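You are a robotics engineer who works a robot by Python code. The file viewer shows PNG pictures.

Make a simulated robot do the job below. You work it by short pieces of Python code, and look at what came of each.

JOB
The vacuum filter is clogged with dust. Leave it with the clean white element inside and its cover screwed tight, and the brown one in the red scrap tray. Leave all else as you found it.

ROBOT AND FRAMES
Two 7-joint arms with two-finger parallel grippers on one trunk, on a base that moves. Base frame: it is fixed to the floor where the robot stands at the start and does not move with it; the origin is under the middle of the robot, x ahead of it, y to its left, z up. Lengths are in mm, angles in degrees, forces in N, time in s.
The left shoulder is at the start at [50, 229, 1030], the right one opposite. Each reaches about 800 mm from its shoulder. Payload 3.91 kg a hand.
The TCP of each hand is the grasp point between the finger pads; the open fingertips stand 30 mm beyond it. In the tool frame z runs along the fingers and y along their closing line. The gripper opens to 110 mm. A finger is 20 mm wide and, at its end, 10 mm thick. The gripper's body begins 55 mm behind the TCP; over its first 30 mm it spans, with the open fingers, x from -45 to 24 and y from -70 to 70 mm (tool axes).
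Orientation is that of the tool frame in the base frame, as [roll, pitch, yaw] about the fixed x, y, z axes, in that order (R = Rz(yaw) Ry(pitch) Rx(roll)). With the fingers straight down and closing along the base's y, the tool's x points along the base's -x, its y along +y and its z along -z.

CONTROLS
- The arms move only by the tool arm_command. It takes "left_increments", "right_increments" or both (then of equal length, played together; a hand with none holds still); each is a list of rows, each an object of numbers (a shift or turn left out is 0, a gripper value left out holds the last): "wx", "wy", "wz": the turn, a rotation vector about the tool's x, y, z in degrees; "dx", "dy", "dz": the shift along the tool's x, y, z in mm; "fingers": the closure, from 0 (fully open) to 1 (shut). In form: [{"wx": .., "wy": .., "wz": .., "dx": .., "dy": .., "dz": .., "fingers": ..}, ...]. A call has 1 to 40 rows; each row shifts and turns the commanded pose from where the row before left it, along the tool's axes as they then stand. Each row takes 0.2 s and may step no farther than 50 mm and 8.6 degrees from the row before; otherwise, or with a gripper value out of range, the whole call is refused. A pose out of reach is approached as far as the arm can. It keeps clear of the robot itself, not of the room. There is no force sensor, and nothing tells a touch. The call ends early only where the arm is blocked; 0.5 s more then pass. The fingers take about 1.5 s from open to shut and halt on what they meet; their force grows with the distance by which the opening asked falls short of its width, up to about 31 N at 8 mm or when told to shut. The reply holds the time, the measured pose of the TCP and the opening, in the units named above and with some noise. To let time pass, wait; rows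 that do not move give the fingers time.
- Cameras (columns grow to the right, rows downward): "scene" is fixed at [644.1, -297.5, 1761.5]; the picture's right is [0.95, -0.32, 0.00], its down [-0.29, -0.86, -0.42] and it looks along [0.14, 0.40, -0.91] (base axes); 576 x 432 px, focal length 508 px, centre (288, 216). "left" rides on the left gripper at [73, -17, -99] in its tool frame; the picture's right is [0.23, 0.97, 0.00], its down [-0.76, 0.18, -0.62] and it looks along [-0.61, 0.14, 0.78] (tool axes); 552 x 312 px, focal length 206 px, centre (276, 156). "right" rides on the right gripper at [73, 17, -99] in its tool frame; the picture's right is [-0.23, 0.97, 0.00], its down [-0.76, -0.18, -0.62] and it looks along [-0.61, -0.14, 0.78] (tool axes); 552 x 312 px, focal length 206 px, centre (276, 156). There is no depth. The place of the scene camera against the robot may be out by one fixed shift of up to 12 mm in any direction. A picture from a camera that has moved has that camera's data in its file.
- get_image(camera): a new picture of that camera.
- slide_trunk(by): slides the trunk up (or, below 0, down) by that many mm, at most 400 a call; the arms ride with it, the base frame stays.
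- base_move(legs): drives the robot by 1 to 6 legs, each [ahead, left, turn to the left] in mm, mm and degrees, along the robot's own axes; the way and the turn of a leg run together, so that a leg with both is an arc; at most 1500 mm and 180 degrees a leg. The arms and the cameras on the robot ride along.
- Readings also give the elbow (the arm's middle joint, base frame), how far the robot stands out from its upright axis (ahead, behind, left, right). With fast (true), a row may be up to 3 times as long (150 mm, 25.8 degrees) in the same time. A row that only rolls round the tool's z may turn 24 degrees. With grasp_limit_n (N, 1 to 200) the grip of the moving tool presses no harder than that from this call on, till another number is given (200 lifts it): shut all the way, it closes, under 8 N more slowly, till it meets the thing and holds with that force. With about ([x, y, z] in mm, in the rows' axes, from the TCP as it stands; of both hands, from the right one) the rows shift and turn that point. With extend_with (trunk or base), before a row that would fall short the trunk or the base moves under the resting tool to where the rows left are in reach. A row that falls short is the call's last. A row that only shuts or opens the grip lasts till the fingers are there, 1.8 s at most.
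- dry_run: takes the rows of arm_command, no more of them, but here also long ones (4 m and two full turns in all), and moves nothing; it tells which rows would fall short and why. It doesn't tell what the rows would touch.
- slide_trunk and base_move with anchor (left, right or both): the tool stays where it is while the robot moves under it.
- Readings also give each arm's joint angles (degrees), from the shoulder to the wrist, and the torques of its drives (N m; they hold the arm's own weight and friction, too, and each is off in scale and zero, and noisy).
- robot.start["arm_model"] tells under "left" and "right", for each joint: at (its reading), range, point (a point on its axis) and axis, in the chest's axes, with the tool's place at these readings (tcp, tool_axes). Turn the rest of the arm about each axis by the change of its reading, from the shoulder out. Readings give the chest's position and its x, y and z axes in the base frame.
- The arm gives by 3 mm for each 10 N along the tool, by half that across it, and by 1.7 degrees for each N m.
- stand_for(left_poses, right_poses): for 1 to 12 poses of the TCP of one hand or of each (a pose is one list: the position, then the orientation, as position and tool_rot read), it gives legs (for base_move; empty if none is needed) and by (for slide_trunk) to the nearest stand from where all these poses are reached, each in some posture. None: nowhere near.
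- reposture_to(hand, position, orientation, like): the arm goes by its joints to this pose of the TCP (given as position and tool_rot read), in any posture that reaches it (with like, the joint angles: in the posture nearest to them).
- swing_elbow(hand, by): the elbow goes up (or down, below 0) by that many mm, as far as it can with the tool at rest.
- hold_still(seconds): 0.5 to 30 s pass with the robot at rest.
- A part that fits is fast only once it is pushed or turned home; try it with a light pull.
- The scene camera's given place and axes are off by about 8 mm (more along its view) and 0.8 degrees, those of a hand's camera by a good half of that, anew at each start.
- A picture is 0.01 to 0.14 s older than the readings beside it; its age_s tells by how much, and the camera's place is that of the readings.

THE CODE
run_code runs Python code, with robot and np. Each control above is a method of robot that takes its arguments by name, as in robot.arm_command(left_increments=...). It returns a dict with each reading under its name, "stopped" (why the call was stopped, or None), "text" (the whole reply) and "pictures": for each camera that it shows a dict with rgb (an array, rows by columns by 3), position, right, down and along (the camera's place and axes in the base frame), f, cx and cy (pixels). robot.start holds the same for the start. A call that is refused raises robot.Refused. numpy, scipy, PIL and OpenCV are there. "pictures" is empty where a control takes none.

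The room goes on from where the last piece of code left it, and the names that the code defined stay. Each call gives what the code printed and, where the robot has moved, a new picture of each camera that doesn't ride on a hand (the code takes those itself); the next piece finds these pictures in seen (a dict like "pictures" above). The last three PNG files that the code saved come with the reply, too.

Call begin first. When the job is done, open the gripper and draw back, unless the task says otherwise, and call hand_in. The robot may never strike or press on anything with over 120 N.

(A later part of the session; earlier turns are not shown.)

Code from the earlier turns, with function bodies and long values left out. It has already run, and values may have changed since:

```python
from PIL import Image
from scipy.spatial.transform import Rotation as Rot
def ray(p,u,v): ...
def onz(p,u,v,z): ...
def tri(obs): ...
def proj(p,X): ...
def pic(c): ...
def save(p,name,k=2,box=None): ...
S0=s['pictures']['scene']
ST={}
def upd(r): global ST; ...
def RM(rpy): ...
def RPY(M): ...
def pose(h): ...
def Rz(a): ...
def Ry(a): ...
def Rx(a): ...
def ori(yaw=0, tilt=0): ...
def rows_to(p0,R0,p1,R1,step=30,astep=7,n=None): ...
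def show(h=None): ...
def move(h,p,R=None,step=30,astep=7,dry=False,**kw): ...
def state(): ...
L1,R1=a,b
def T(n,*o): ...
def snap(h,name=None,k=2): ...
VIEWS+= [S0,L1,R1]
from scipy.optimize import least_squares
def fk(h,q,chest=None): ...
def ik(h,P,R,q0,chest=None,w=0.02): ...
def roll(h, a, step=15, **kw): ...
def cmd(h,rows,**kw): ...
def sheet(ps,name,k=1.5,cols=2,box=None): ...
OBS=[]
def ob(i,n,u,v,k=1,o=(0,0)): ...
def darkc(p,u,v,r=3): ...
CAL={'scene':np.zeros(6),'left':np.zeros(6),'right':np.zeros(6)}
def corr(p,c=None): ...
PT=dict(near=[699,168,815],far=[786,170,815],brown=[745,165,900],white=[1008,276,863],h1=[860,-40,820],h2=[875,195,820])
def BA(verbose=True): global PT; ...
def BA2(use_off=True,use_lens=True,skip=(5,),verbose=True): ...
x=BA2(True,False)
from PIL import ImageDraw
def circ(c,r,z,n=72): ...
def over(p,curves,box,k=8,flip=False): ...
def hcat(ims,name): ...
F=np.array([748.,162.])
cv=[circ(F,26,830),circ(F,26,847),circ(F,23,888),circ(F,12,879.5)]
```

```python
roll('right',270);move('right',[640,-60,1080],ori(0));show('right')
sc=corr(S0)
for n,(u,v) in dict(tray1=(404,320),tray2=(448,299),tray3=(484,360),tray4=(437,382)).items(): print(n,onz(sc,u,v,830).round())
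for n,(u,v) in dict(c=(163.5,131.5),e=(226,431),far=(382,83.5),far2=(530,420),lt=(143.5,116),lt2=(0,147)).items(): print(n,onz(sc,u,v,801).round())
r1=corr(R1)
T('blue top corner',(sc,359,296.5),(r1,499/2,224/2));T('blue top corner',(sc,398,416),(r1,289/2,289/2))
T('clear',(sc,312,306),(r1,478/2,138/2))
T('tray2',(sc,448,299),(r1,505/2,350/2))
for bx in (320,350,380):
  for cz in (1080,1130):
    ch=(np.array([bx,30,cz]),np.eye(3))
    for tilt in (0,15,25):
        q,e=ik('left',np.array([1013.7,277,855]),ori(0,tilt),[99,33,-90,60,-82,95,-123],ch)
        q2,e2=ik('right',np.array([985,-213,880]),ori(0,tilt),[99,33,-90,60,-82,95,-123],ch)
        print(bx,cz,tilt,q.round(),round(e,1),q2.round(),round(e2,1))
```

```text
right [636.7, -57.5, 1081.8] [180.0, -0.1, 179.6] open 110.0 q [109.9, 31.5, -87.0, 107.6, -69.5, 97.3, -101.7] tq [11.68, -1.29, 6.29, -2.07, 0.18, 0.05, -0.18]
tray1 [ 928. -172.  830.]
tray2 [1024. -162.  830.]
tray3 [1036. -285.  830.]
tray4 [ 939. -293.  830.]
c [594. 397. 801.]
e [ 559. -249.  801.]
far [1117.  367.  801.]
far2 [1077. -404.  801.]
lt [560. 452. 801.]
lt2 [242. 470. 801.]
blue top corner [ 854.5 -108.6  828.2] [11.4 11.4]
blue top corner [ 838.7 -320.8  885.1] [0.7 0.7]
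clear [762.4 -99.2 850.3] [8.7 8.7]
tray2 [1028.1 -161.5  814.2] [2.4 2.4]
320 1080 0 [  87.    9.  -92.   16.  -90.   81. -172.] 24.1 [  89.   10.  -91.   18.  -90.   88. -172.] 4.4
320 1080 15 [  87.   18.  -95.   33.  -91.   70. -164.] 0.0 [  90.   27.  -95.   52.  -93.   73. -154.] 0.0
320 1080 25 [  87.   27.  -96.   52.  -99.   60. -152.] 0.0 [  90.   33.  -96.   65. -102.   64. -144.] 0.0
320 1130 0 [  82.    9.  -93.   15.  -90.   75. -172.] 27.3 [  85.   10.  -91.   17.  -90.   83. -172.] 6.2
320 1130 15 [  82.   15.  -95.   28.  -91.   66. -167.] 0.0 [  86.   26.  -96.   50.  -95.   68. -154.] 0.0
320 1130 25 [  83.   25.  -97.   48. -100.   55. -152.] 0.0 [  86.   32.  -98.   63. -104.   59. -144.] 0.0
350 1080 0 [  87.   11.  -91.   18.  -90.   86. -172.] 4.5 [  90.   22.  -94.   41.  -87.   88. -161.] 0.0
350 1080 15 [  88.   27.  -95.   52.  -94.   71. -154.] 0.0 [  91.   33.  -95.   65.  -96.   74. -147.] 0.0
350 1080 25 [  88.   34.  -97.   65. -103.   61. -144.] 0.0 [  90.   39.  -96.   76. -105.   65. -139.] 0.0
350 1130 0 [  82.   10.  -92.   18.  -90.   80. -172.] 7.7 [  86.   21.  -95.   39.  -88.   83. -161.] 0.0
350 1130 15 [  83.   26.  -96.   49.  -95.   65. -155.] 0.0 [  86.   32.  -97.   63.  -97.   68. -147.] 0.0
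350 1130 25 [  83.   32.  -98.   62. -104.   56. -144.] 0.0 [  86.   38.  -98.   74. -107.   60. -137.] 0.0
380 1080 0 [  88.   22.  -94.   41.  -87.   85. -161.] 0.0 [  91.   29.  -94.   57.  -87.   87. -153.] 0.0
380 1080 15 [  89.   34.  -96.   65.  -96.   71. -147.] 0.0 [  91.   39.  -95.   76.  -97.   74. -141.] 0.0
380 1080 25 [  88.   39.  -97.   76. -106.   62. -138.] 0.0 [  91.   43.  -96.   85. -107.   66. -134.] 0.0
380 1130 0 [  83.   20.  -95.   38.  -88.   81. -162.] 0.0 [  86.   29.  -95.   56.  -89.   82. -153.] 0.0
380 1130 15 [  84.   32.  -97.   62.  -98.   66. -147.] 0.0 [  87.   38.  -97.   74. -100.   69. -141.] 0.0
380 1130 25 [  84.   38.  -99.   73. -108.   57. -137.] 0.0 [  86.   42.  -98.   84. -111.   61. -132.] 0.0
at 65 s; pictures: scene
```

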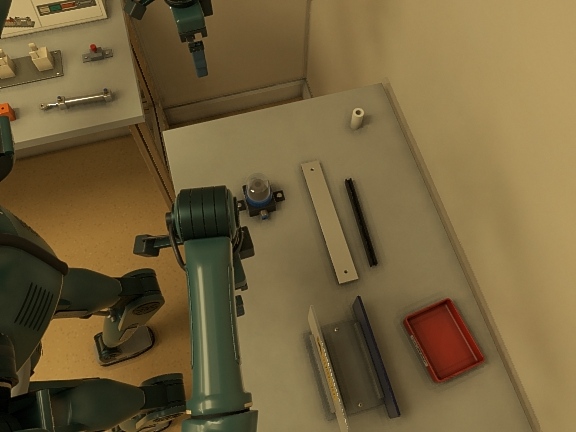

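```python
move('right',[620,-120,1080],ori(0))
r=upd(robot.base_move(legs=[[100,0,0]]));print(r['text'])
move('left',[748,162,1000],ori(0));show('left')
state();p=snap('left')
hcat([over(p,cv,(215,10,325,130),8,True)],'a.png')
```

```text
t: 67.5
left_position: [799.6, 401.6, 1052.2]
left_tool_rot: [179.9, -0.1, 180.0]
left_opening: 110.0
left_joint angles: [114.6, 65.1, -102.2, 95.4, -78.9, 99.3, -150.0]
left_joint torques: [9.91, -3.7, 6.14, -1.13, 0.01, 0.01, 0.0]
left_elbow: [534.0, 531.0, 1189.4]
right_position: [720.2, -121.1, 1079.9]
right_tool_rot: [-180.0, -0.3, 180.0]
right_opening: 110.0
right_joint angles: [109.4, 43.6, -85.5, 115.4, -69.2, 99.9, -105.9]
right_joint torques: [11.2, -1.25, 6.37, -1.9, 0.13, -0.03, -0.18]
right_elbow: [624.4, -398.6, 1213.4]
trunk travel left (down, up): [-351.0, 152.0]
robot x, y, heading: [346.5, 26.9, 0.4]
stands out: [499.0, 295.0, 566.0, 489.0]
chest position: [347.3, 28.8, 1131.7]
chest axes: [[1.0, 0.0011, -0.0003], [-0.0011, 1.0, 0.0], [0.0003, 0.0, 1.0]]
left [748.1, 161.5, 999.0] [179.8, -0.1, -179.9] open 110.0 q [108.6, 39.3, -100.8, 113.3, -76.5, 85.6, -107.9] tq [10.12, -0.65, 6.12, -1.43, 0.02, -0.08, -0.02]
at 70 s; pictures: scene, a.png
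```

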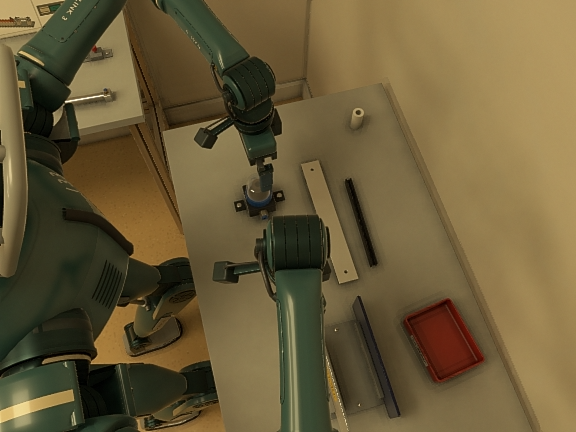

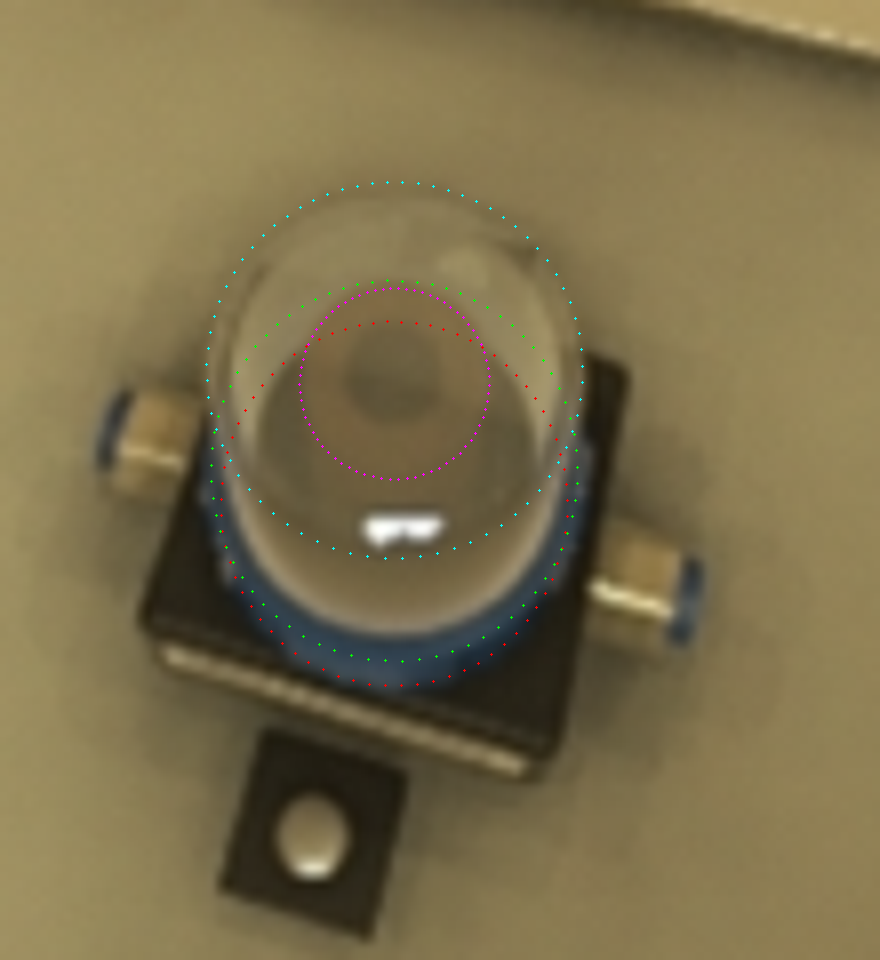

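```python
def avg(h,n=3):
    P=[];Rs=[];TQ=[]
    for i in range(n):
        state();p,R=pose(h);P.append(p);Rs.append(R);TQ.append(ST[h+'_joint torques'])
    p=np.mean(P,0);R=Rot.from_matrix(np.array(Rs)).mean().as_matrix()
    ST[h+'_position']=[float(v) for v in p.round(2)];ST[h+'_tool_rot']=[float(v) for v in RPY(R).round(2)];ST[h+'_joint torques']=[float(v) for v in np.mean(TQ,0).round(2)]
    return p,R
def grip(h,f,**kw): return cmd(h,[dict(fingers=f)],**kw)
def fine(h,p,R,it=2,tol=0.5):
    for i in range(it):
        p0,R0=avg(h)
        if np.linalg.norm(p0-p)<tol and np.degrees(Rot.from_matrix(R0.T@R).magnitude())<0.25: return
        move(h,p,R)
    avg(h)
move('left',[748,162,930],ori(-40),step=20)
grip('left',0.3)
move('left',[748,162,866],ori(-40),step=12)
fine('left',np.array([748,162,865.]),ori(-40));show('left')
p=snap('left','a.png')
cv=[circ(F,27,830),circ(F,27,848),circ(F,22,887),circ(F,12,879.5)]
hcat([over(p,cv,(176,50,376,220),6,True)],'b.png')
```

```text
left [748.1, 162.07, 867.4] [179.9, 0.1, 140.0] open 77.2 q [93.1, 37.7, -108.5, 112.7, -94.3, 73.7, -144.8] tq [11.02, 0.11, 5.81, 0.05, 0.02, 0.03, 0.02]
at 80 s; pictures: scene, a.png, b.png
```

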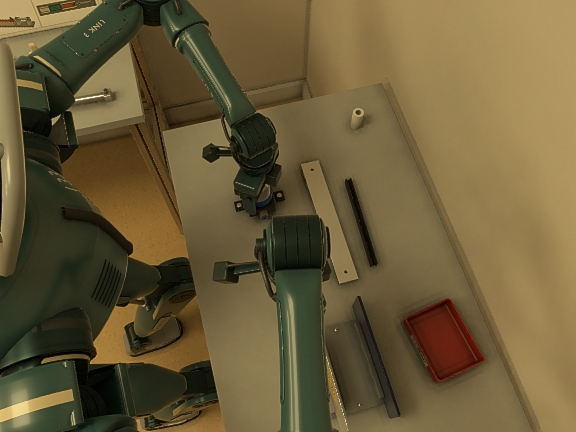

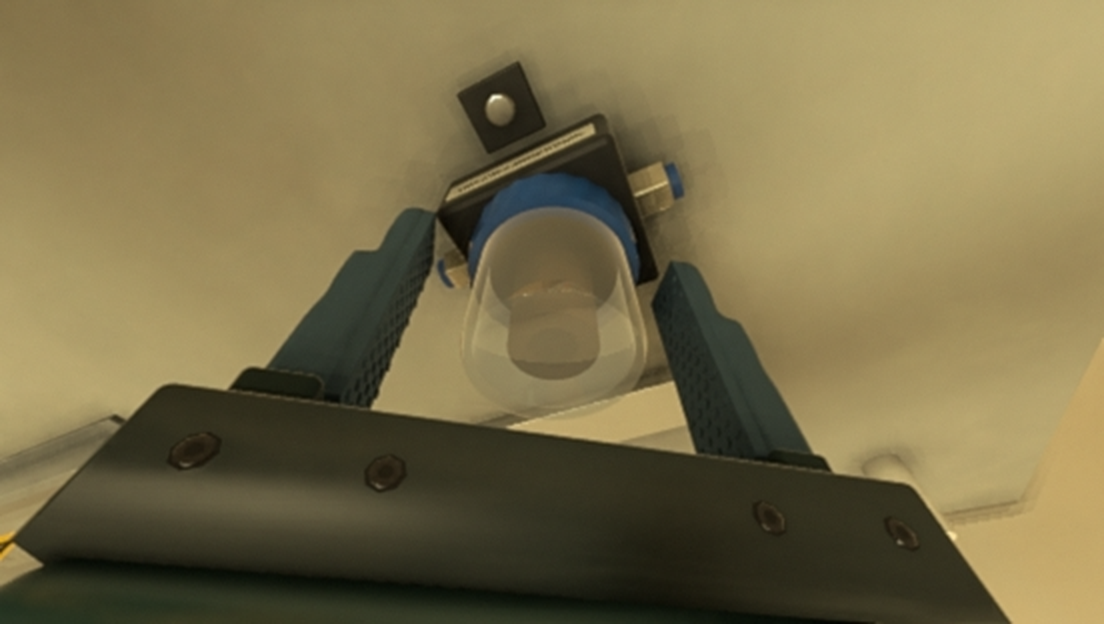

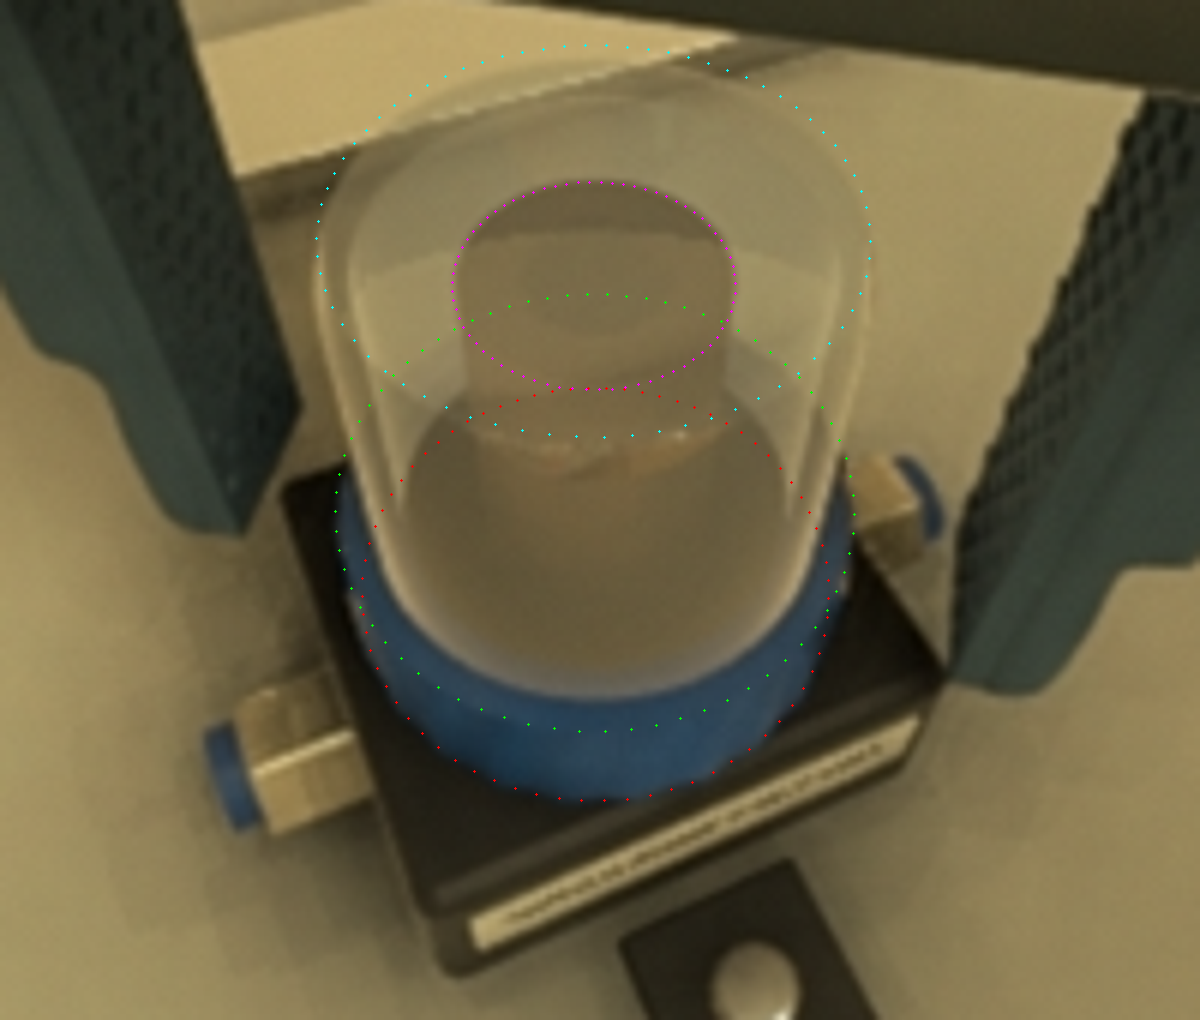

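```python
P,R=p['tool'];w=ST['left_opening']/2
def seg(a,b,n=20): return np.linspace(np.array(a,float),np.array(b,float),n)
def fing(P,R,w):
    out=[]
    for sg in (1,-1):
        C=np.r_[seg([10,sg*w,30],[-10,sg*w,30]),seg([10,sg*w,30],[10,sg*w,-30]),seg([-10,sg*w,30],[-10,sg*w,-30])]
        out.append(P+C@R.T)
    return out
hcat([over(p,fing(P,R,w),(156,50,396,220),5,True)],'b.png')
for dz in (-3,3,2):
    cmd('left',[dict(dz=dz)]);a=ST['left_position'];avg('left');print(dz,a,ST['left_position'],ST['left_joint torques'],ST['chest position'])
```

```text
-3 [747.1, 161.3, 868.8] [747.17, 161.23, 868.63] [11.15, -0.44, 5.56, -0.06, -0.01, 0.02, 0.0] [347.9, 29.3, 1133.6]
3 [746.4, 161.9, 866.0] [746.4, 161.9, 866.17] [11.02, 0.01, 5.72, 0.05, 0.01, 0.02, 0.04] [347.9, 29.3, 1133.6]
2 [747.2, 160.6, 863.8] [747.1, 160.5, 863.9] [11.1, -0.08, 5.49, 0.15, 0.03, 0.03, 0.03] [347.9, 29.3, 1133.6]
at 86 s; pictures: scene, b.png
```

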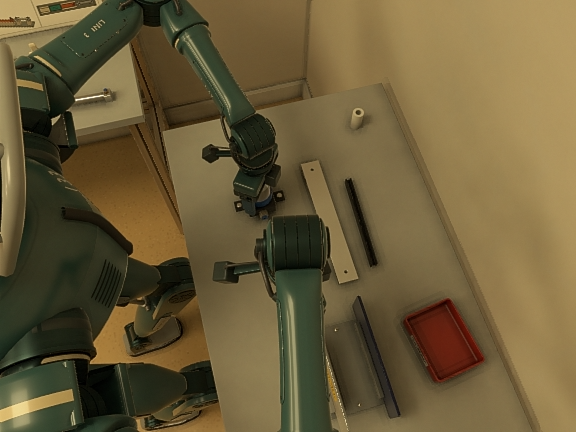

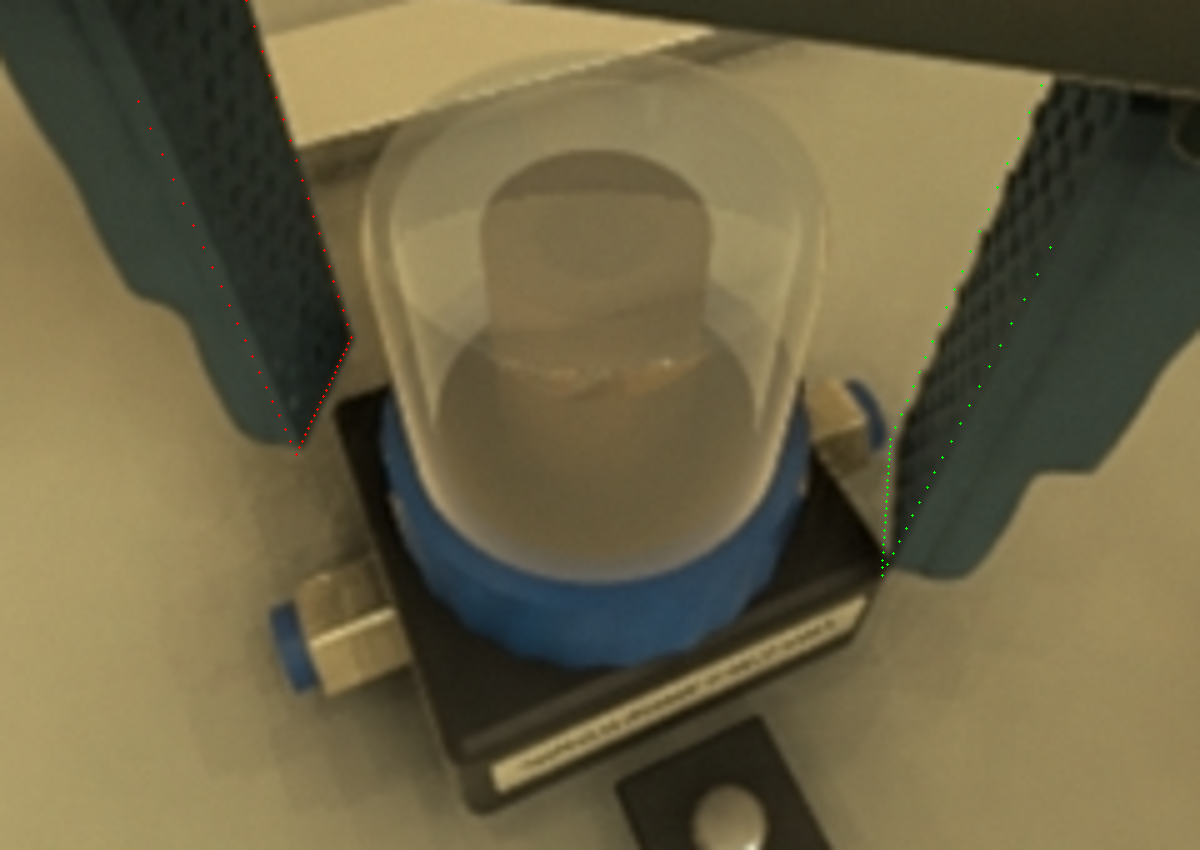

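```python
def avg(h,n=1):
    state();return pose(h)
fine('left',np.array([748,162,864.5]),ori(-40),it=4,tol=0.7);show('left')
grip('left',1.0);show('left');state();show('left')
p=snap('left');hcat([over(p,cv,(156,50,396,220),5,True)],'b.png')
```

```text
left [748.0, 162.4, 864.5] [179.9, 0.0, 140.0] open 77.2 q [92.8, 37.9, -108.5, 112.7, -94.6, 73.7, -145.0] tq [10.84, -0.1, 5.71, 0.08, -0.03, 0.01, 0.0]
left [747.7, 162.2, 864.5] [-180.0, 0.1, 140.0] open 53.1 q [92.8, 37.9, -108.5, 112.7, -94.5, 73.6, -145.0] tq [11.55, 1.18, 5.36, -0.47, -0.22, 0.52, 0.03]
left [747.7, 162.2, 864.5] [-180.0, 0.1, 140.0] open 53.1 q [92.8, 37.9, -108.5, 112.7, -94.5, 73.6, -145.0] tq [11.22, 0.92, 5.23, -0.5, -0.28, 0.56, -0.03]
at 92 s; pictures: scene, b.png
```

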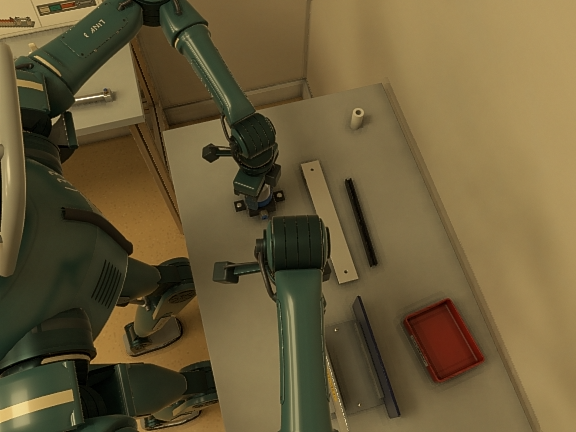

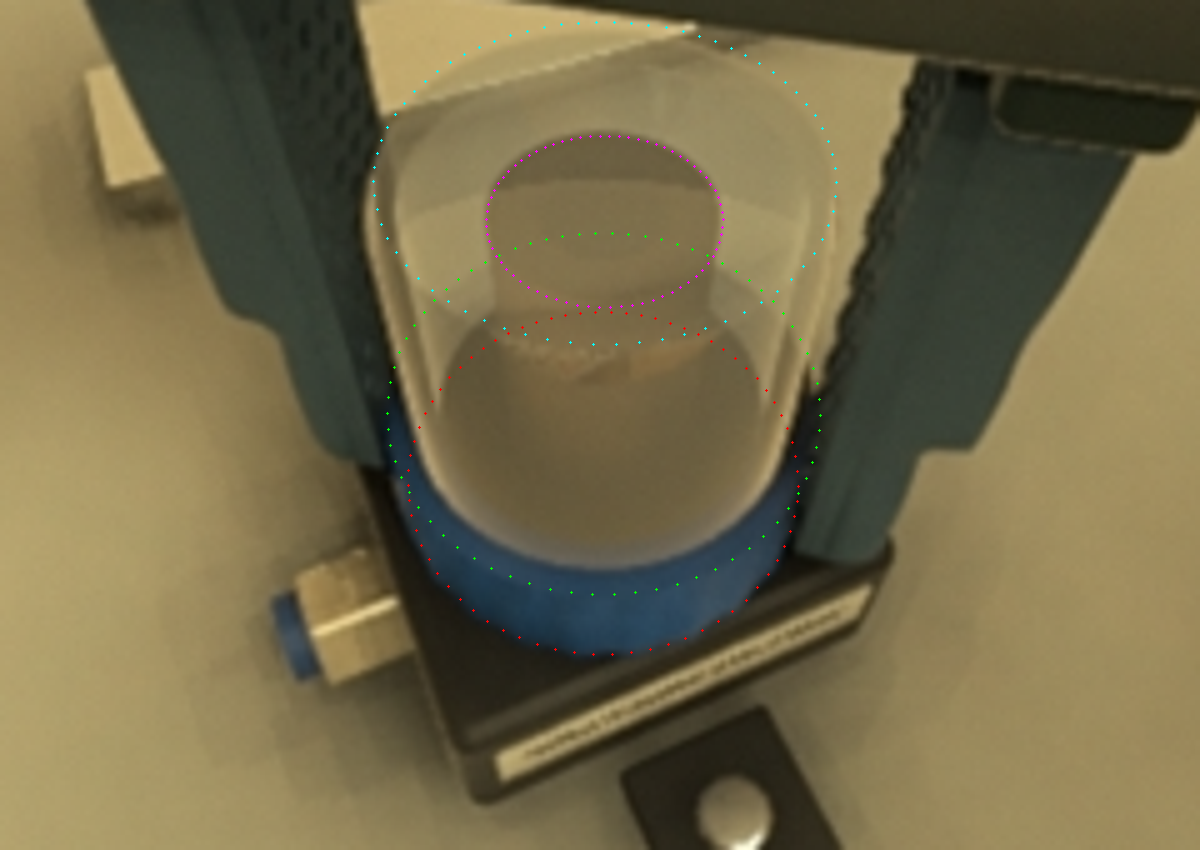

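```python
def yaw(h):
    R=pose(h)[1];return float(np.degrees(np.arctan2(-R[1,0],-R[0,0])))
def line(h): print(ST[h+'_position'],ST[h+'_tool_rot'][:2],'yaw %.1f'%yaw(h),'q7',ST[h+'_joint angles'][6],'op',ST[h+'_opening'],'tq',ST[h+'_joint torques'])
G0=p;ps=[p]
for a in (2,2,3,5,8,20,20):
    roll('left',a,step=5);line('left')
    if a>=8: ps.append(pic('left'))
sheet(ps,'a.png',4,2,(176,60,376,220))
```

```text
[747.7, 162.2, 864.5] [-179.9, 0.0] yaw -39.0 q7 -143.9 op 53.1 tq [10.73, 1.55, 5.6, -0.68, -0.13, 0.48, 0.32]
[747.7, 162.2, 864.5] [-179.9, 0.1] yaw -36.8 q7 -141.8 op 53.1 tq [10.84, 1.58, 5.54, -0.7, -0.19, 0.5, 0.36]
[747.7, 162.2, 864.5] [-179.9, 0.0] yaw -33.9 q7 -139.0 op 53.1 tq [11.08, 1.41, 5.68, -0.75, -0.23, 0.52, 0.33]
[747.7, 162.2, 864.6] [-179.8, 0.0] yaw -28.6 q7 -133.8 op 53.1 tq [11.43, 0.5, 6.28, -1.66, -0.59, 0.24, 0.3]
[747.7, 162.2, 864.6] [-179.9, 0.1] yaw -20.6 q7 -125.7 op 53.1 tq [12.06, 1.76, 6.5, -1.46, -0.46, 0.43, 0.16]
[747.7, 162.1, 864.7] [-179.9, 0.0] yaw -0.4 q7 -105.4 op 53.1 tq [11.83, 1.61, 6.55, -1.21, -0.59, 0.38, 0.1]
[747.7, 162.1, 864.8] [180.0, 0.1] yaw 19.6 q7 -85.5 op 53.1 tq [10.74, 1.46, 5.44, -0.76, -0.24, 0.66, 0.07]
at 98 s; pictures: scene, a.png
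```

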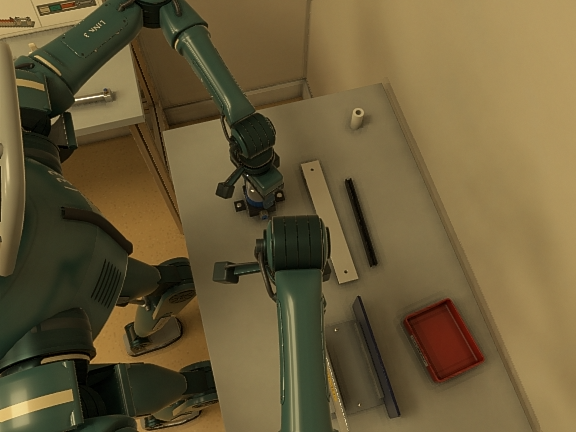

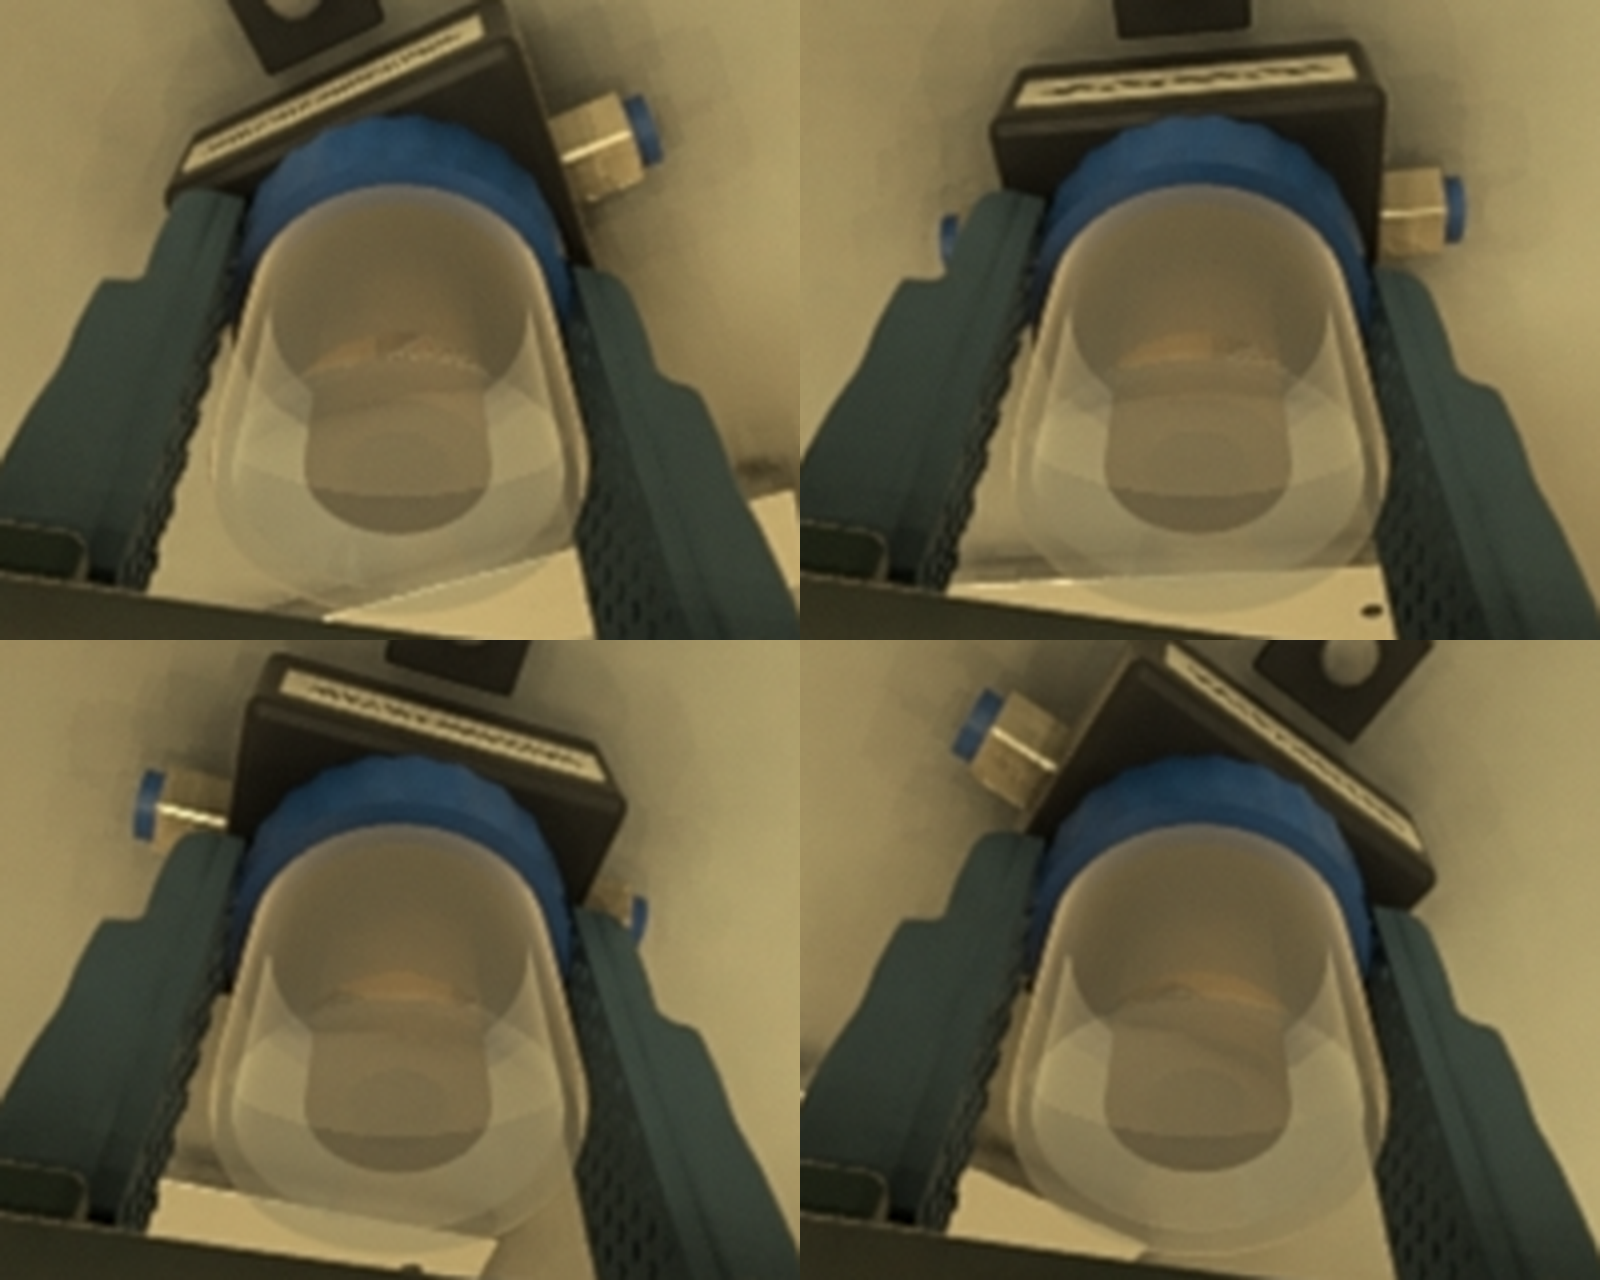

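```python
cmd('left',[dict(dz=-1.0)]);line('left')
for i in range(8):
    cmd('left',[dict(wz=-10,dz=-0.06)]*3);line('left')
p=snap('left');hcat([over(p,cv,(156,50,396,220),5,True)],'b.png')
```

```text
[747.7, 162.1, 864.8] [180.0, 0.1] yaw 19.6 q7 -85.4 op 53.1 tq [12.33, 1.93, 5.75, -0.09, -0.2, 0.82, 0.12]
[747.7, 162.0, 865.0] [-180.0, -0.1] yaw 49.8 q7 -55.3 op 53.1 tq [12.53, 1.74, 7.06, -0.53, -0.53, 0.53, 0.08]
[748.8, 160.3, 864.8] [-179.9, -0.1] yaw 79.8 q7 -25.5 op 53.1 tq [12.41, 1.6, 7.07, -0.8, -0.39, 0.43, 0.08]
[748.8, 160.3, 864.9] [-179.9, -0.2] yaw 109.7 q7 4.6 op 53.1 tq [12.27, 2.0, 6.51, -0.11, -0.22, 0.73, 0.08]
[748.8, 160.3, 865.1] [-179.8, -0.1] yaw 139.8 q7 34.4 op 53.1 tq [12.0, 2.37, 6.68, 0.1, -0.19, 0.73, 0.1]
[748.9, 160.4, 865.3] [-179.9, 0.1] yaw 169.8 q7 64.3 op 53.1 tq [11.96, 1.58, 6.71, -0.01, -0.22, 0.76, 0.11]
[747.6, 160.8, 866.1] [-179.9, 0.0] yaw -160.2 q7 94.1 op 53.1 tq [12.33, 0.98, 7.17, 0.8, -0.13, 0.28, 0.07]
[747.6, 160.8, 866.3] [-179.9, 0.1] yaw -130.3 q7 123.9 op 53.1 tq [13.6, 0.88, 8.08, 0.71, -0.23, 0.41, 0.1]
[747.6, 160.9, 866.5] [-179.8, 0.1] yaw -100.0 q7 153.7 op 53.1 tq [13.53, 2.45, 8.15, 0.44, -0.44, 0.76, 0.09]
at 105 s; pictures: scene, b.png
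```

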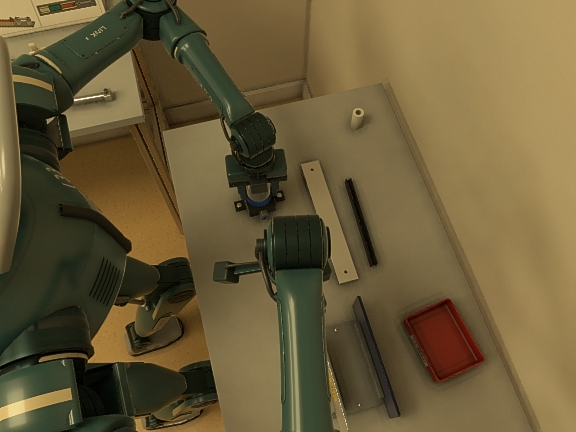

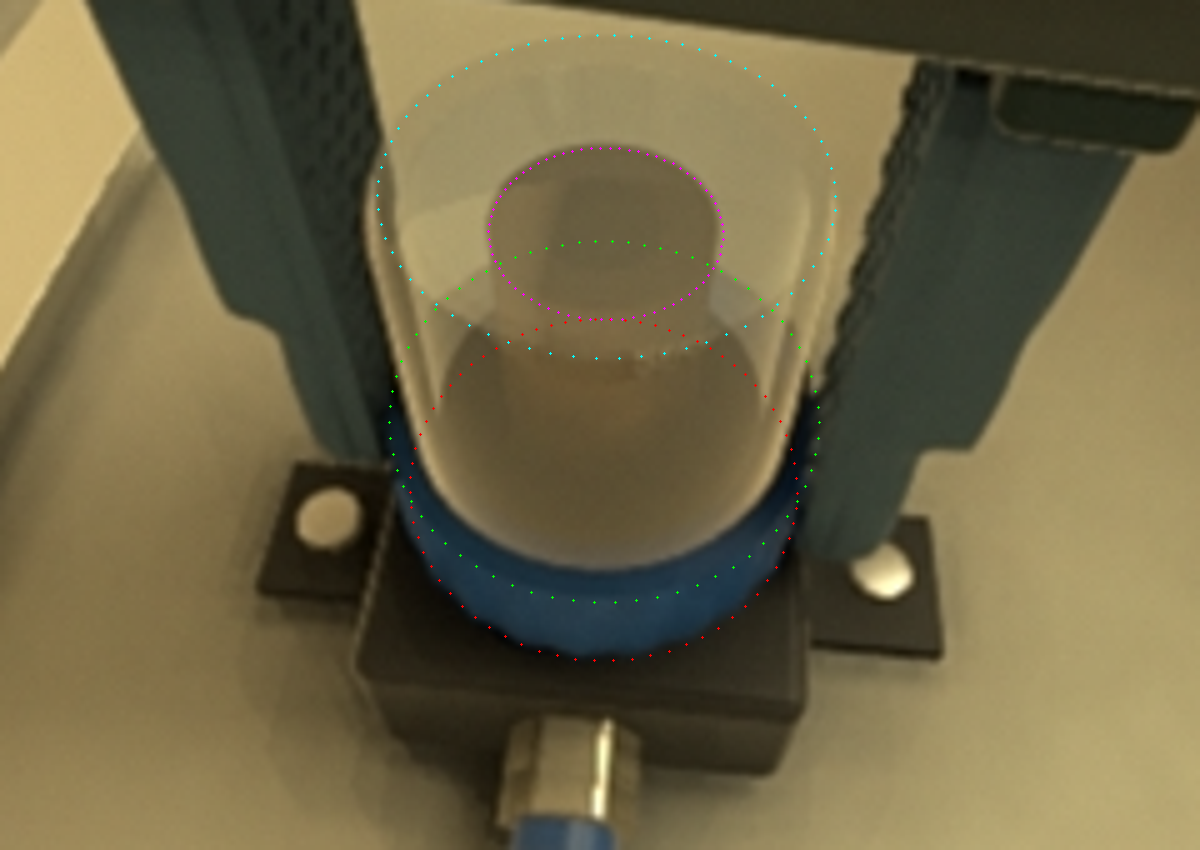

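```python
cmd('left',[dict(dz=-1.5)]);line('left')
cmd('left',[dict(dz=-1.5)]);line('left')
p=snap('left');hcat([over(p,cv,(156,50,396,220),5,True)],'b.png')
```

```text
[747.6, 160.9, 866.5] [-179.8, 0.1] yaw -100.0 q7 153.7 op 53.1 tq [14.9, 2.4, 8.62, 0.66, -0.26, 0.94, 0.12]
[747.6, 160.9, 866.5] [-179.8, 0.0] yaw -99.9 q7 153.9 op 53.1 tq [15.97, 0.81, 9.9, 1.76, 0.04, 0.75, 0.1]
at 106 s; pictures: scene, b.png
```

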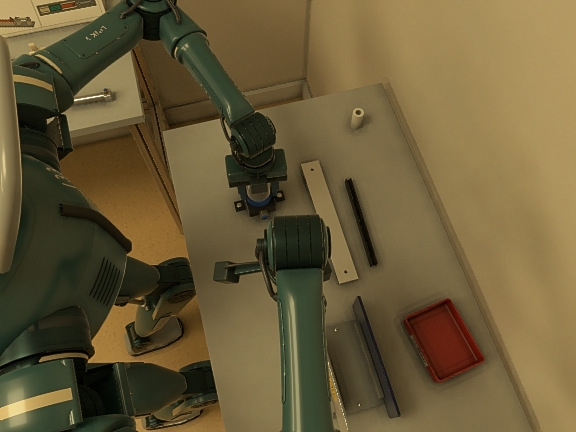

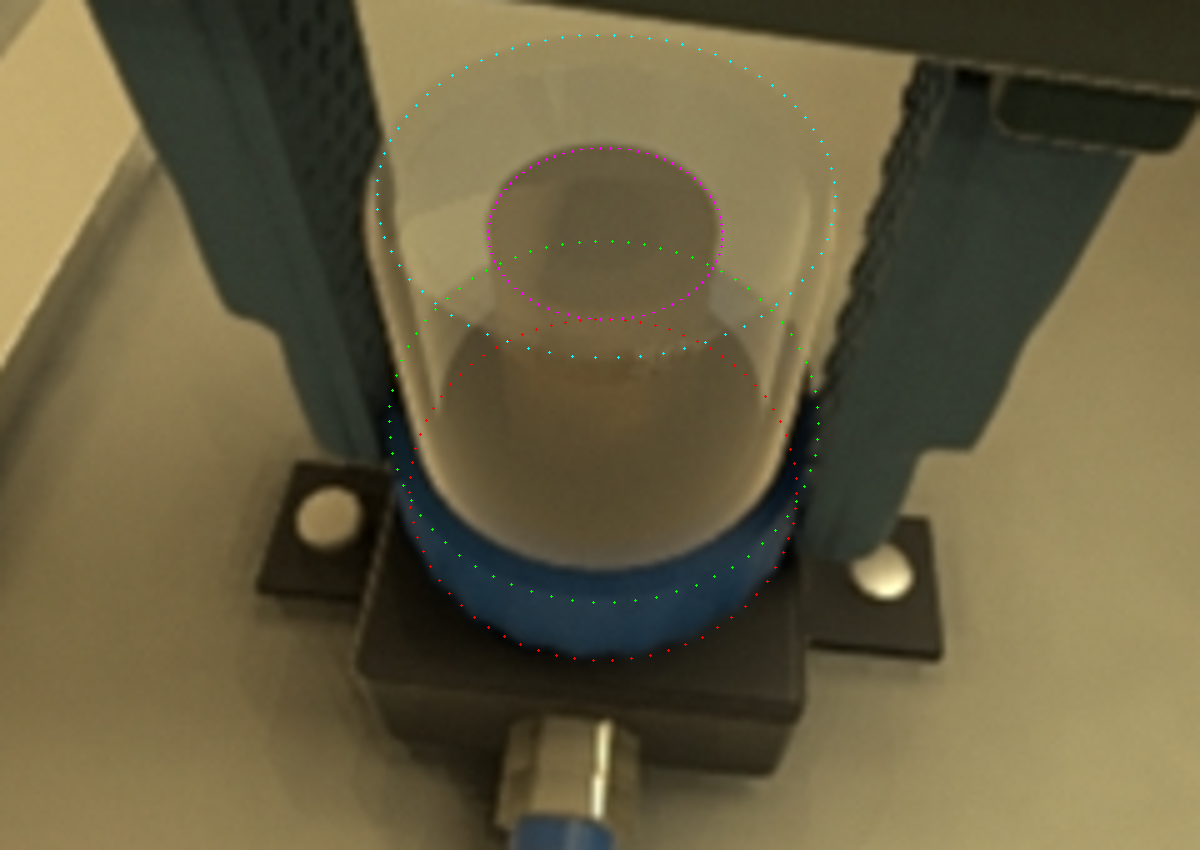

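```python
cmd('left',[dict(dz=3.7)]);line('left')
grip('left',0.3);line('left')
roll('left',-300,step=20);line('left')
p=snap('left');hcat([over(p,cv,(156,50,396,220),5,True)],'b.png')
```

```text
[747.5, 160.9, 866.5] [-179.9, 0.1] yaw -99.9 q7 153.8 op 53.1 tq [12.65, 2.44, 7.05, 0.52, -0.16, 0.9, -0.01]
[748.0, 160.7, 868.8] [-179.9, 0.1] yaw -99.9 q7 153.8 op 77.3 tq [10.46, -0.14, 5.79, 0.61, 0.01, 0.03, 0.01]
[749.4, 161.7, 869.1] [-179.8, 0.2] yaw -40.2 q7 -145.5 op 77.3 tq [11.56, 0.41, 5.72, 0.85, 0.11, 0.07, 0.03]
at 111 s; pictures: scene, b.png
```

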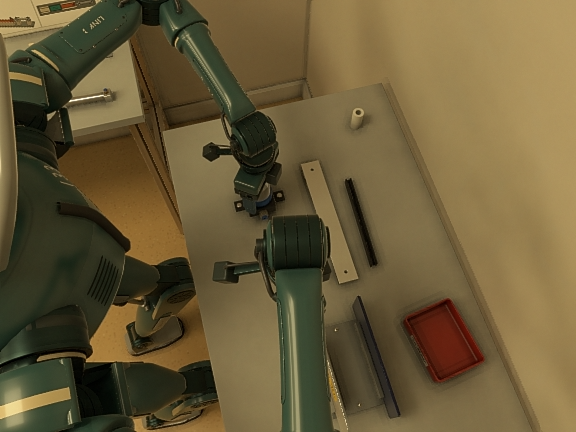

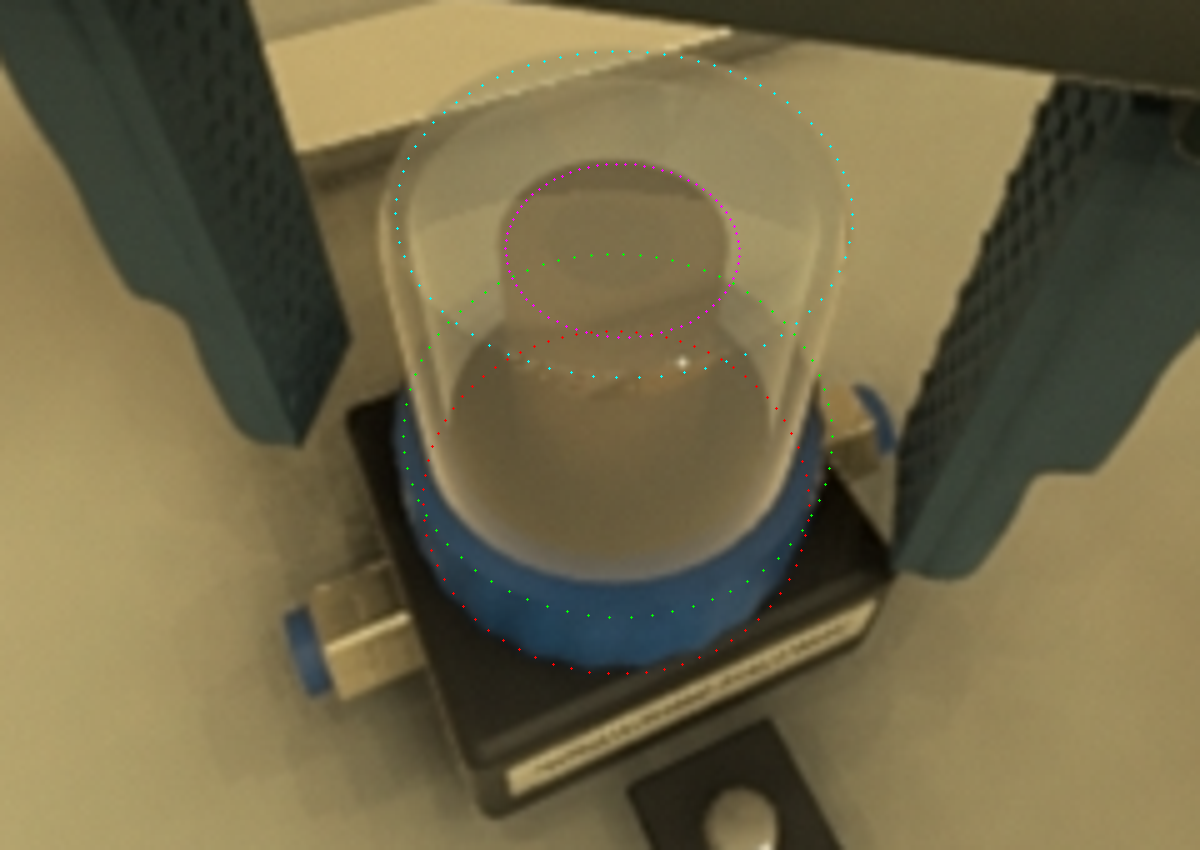

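```python
cmd('left',[dict(dy=-1.2,dz=2.7)]);line('left')
grip('left',1.0);line('left')
G1=snap('left')
cmd('left',[dict(dz=-1.2)]);line('left')
z0=ST['left_position'][2]
for i in range(15):
    cmd('left',[dict(wz=-10,dz=-0.07)]*2);line('left')
p=snap('left');hcat([over(G1,cv,(176,50,376,220),4,True),over(p,cv,(176,50,376,220),4,True)],'b.png')
```

```text
[747.8, 161.5, 865.1] [-179.9, 0.1] yaw -40.2 q7 -145.1 op 77.3 tq [10.62, -0.25, 5.6, 0.17, -0.09, -0.03, 0.08]
[747.7, 161.9, 865.0] [180.0, 0.1] yaw -40.0 q7 -145.0 op 53.0 tq [10.97, 0.02, 5.73, 0.59, 0.03, 0.03, 0.0]
[747.7, 161.9, 865.0] [180.0, 0.1] yaw -40.0 q7 -144.9 op 53.0 tq [12.24, 0.54, 6.42, 0.89, 0.07, 0.18, 0.04]
[747.7, 161.1, 864.8] [180.0, 0.1] yaw -20.2 q7 -125.2 op 53.0 tq [12.72, 0.77, 7.41, 0.54, -0.04, 0.1, 0.06]
[747.8, 161.4, 864.9] [-179.9, 0.1] yaw -0.1 q7 -105.2 op 53.0 tq [11.99, 0.1, 7.07, 1.16, 0.38, 0.4, 0.15]
[747.7, 161.6, 865.0] [-180.0, 0.2] yaw 20.0 q7 -85.0 op 53.0 tq [11.22, -0.52, 6.93, 1.66, 0.29, -0.4, 0.05]
[748.7, 162.2, 864.5] [-180.0, 0.2] yaw 40.0 q7 -65.1 op 53.0 tq [11.47, -0.3, 7.34, 1.73, 0.53, 0.05, 0.08]
[748.5, 162.4, 864.6] [-179.9, 0.2] yaw 59.8 q7 -45.4 op 53.0 tq [12.17, -0.16, 7.66, 1.18, 0.22, -0.38, 0.08]
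[748.2, 162.5, 864.7] [180.0, 0.2] yaw 80.0 q7 -25.3 op 53.0 tq [12.23, -0.5, 7.7, 1.56, 0.14, -0.46, 0.07]
[748.1, 162.4, 866.4] [180.0, 0.3] yaw 99.9 q7 -5.6 op 53.0 tq [12.28, -0.1, 8.01, 1.42, 0.2, -0.39, 0.09]
[747.9, 162.3, 866.6] [180.0, 0.2] yaw 120.1 q7 14.3 op 53.0 tq [12.41, -1.1, 8.35, 1.28, -0.08, -0.67, 0.08]
[747.7, 162.1, 866.7] [180.0, 0.4] yaw 140.0 q7 34.1 op 53.0 tq [12.81, -0.44, 8.42, 1.4, -0.23, -0.82, 0.05]
[747.6, 161.9, 866.8] [179.9, 0.4] yaw 160.1 q7 54.1 op 53.0 tq [13.03, -1.23, 8.84, 1.05, -0.12, -0.56, 0.09]
[746.9, 160.7, 866.5] [180.0, 0.2] yaw -180.0 q7 73.9 op 53.0 tq [13.0, -1.25, 8.78, 1.36, -0.01, -0.46, 0.11]
[747.0, 160.4, 866.6] [179.9, 0.3] yaw -159.9 q7 93.8 op 53.0 tq [13.75, 0.51, 9.01, 0.62, -0.37, -0.32, 0.06]
[747.1, 160.2, 866.7] [179.9, 0.0] yaw -139.7 q7 113.9 op 53.0 tq [13.84, -0.46, 8.89, 0.56, -0.34, -0.19, 0.06]
[747.2, 161.5, 866.3] [-180.0, 0.2] yaw -119.9 q7 133.7 op 53.0 tq [12.88, -0.38, 8.64, 0.14, -0.44, -0.32, 0.11]
[747.4, 161.5, 866.5] [-180.0, 0.3] yaw -100.1 q7 153.2 op 53.0 tq [13.38, 1.38, 8.09, 0.84, -0.31, 0.55, 0.11]
at 124 s; pictures: scene, b.png
```

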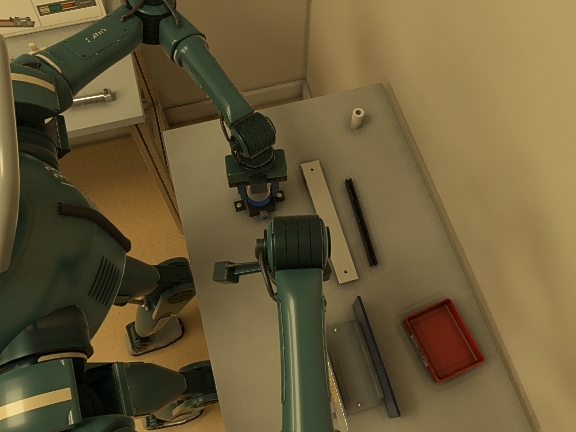

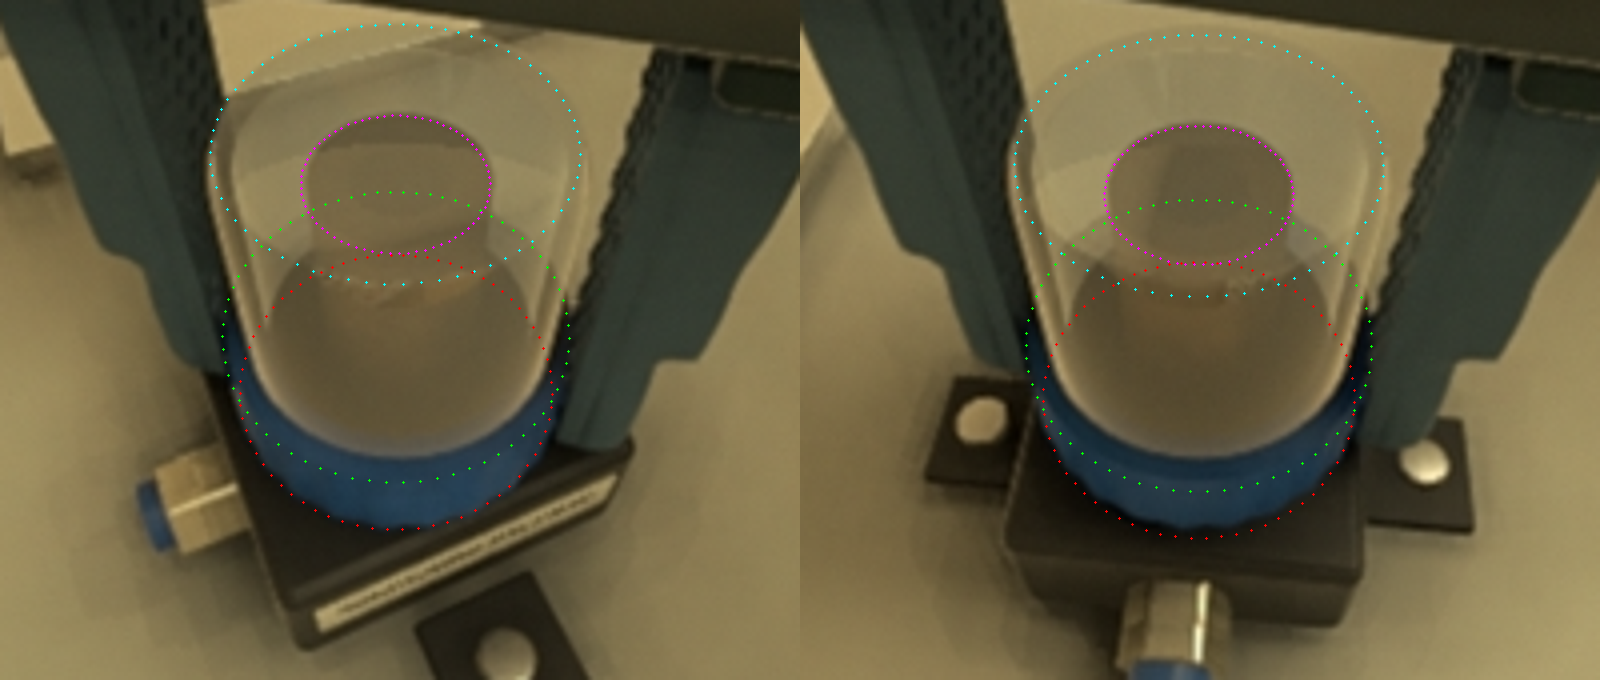

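```python
cmd('left',[dict(dz=1.5)]);line('left')
grip('left',0.3);line('left')
roll('left',-300,step=20);line('left')
p0=snap('left')
hcat([over(G1,cv,(176,50,376,220),4,True),over(p0,cv,(176,50,376,220),4,True)],'b.png')
```

```text
[747.4, 161.5, 866.4] [-180.0, 0.3] yaw -100.1 q7 153.2 op 53.0 tq [11.79, 0.77, 7.0, 0.64, -0.3, -0.09, -0.05]
[748.2, 162.1, 867.6] [179.9, 0.3] yaw -100.1 q7 153.0 op 77.1 tq [10.83, 0.72, 5.81, 0.98, -0.01, 0.04, 0.02]
[747.5, 160.5, 869.9] [-179.9, 0.1] yaw -40.1 q7 -145.0 op 77.1 tq [10.68, -0.87, 5.84, -0.04, -0.05, 0.02, 0.09]
at 129 s; pictures: scene, b.png
```

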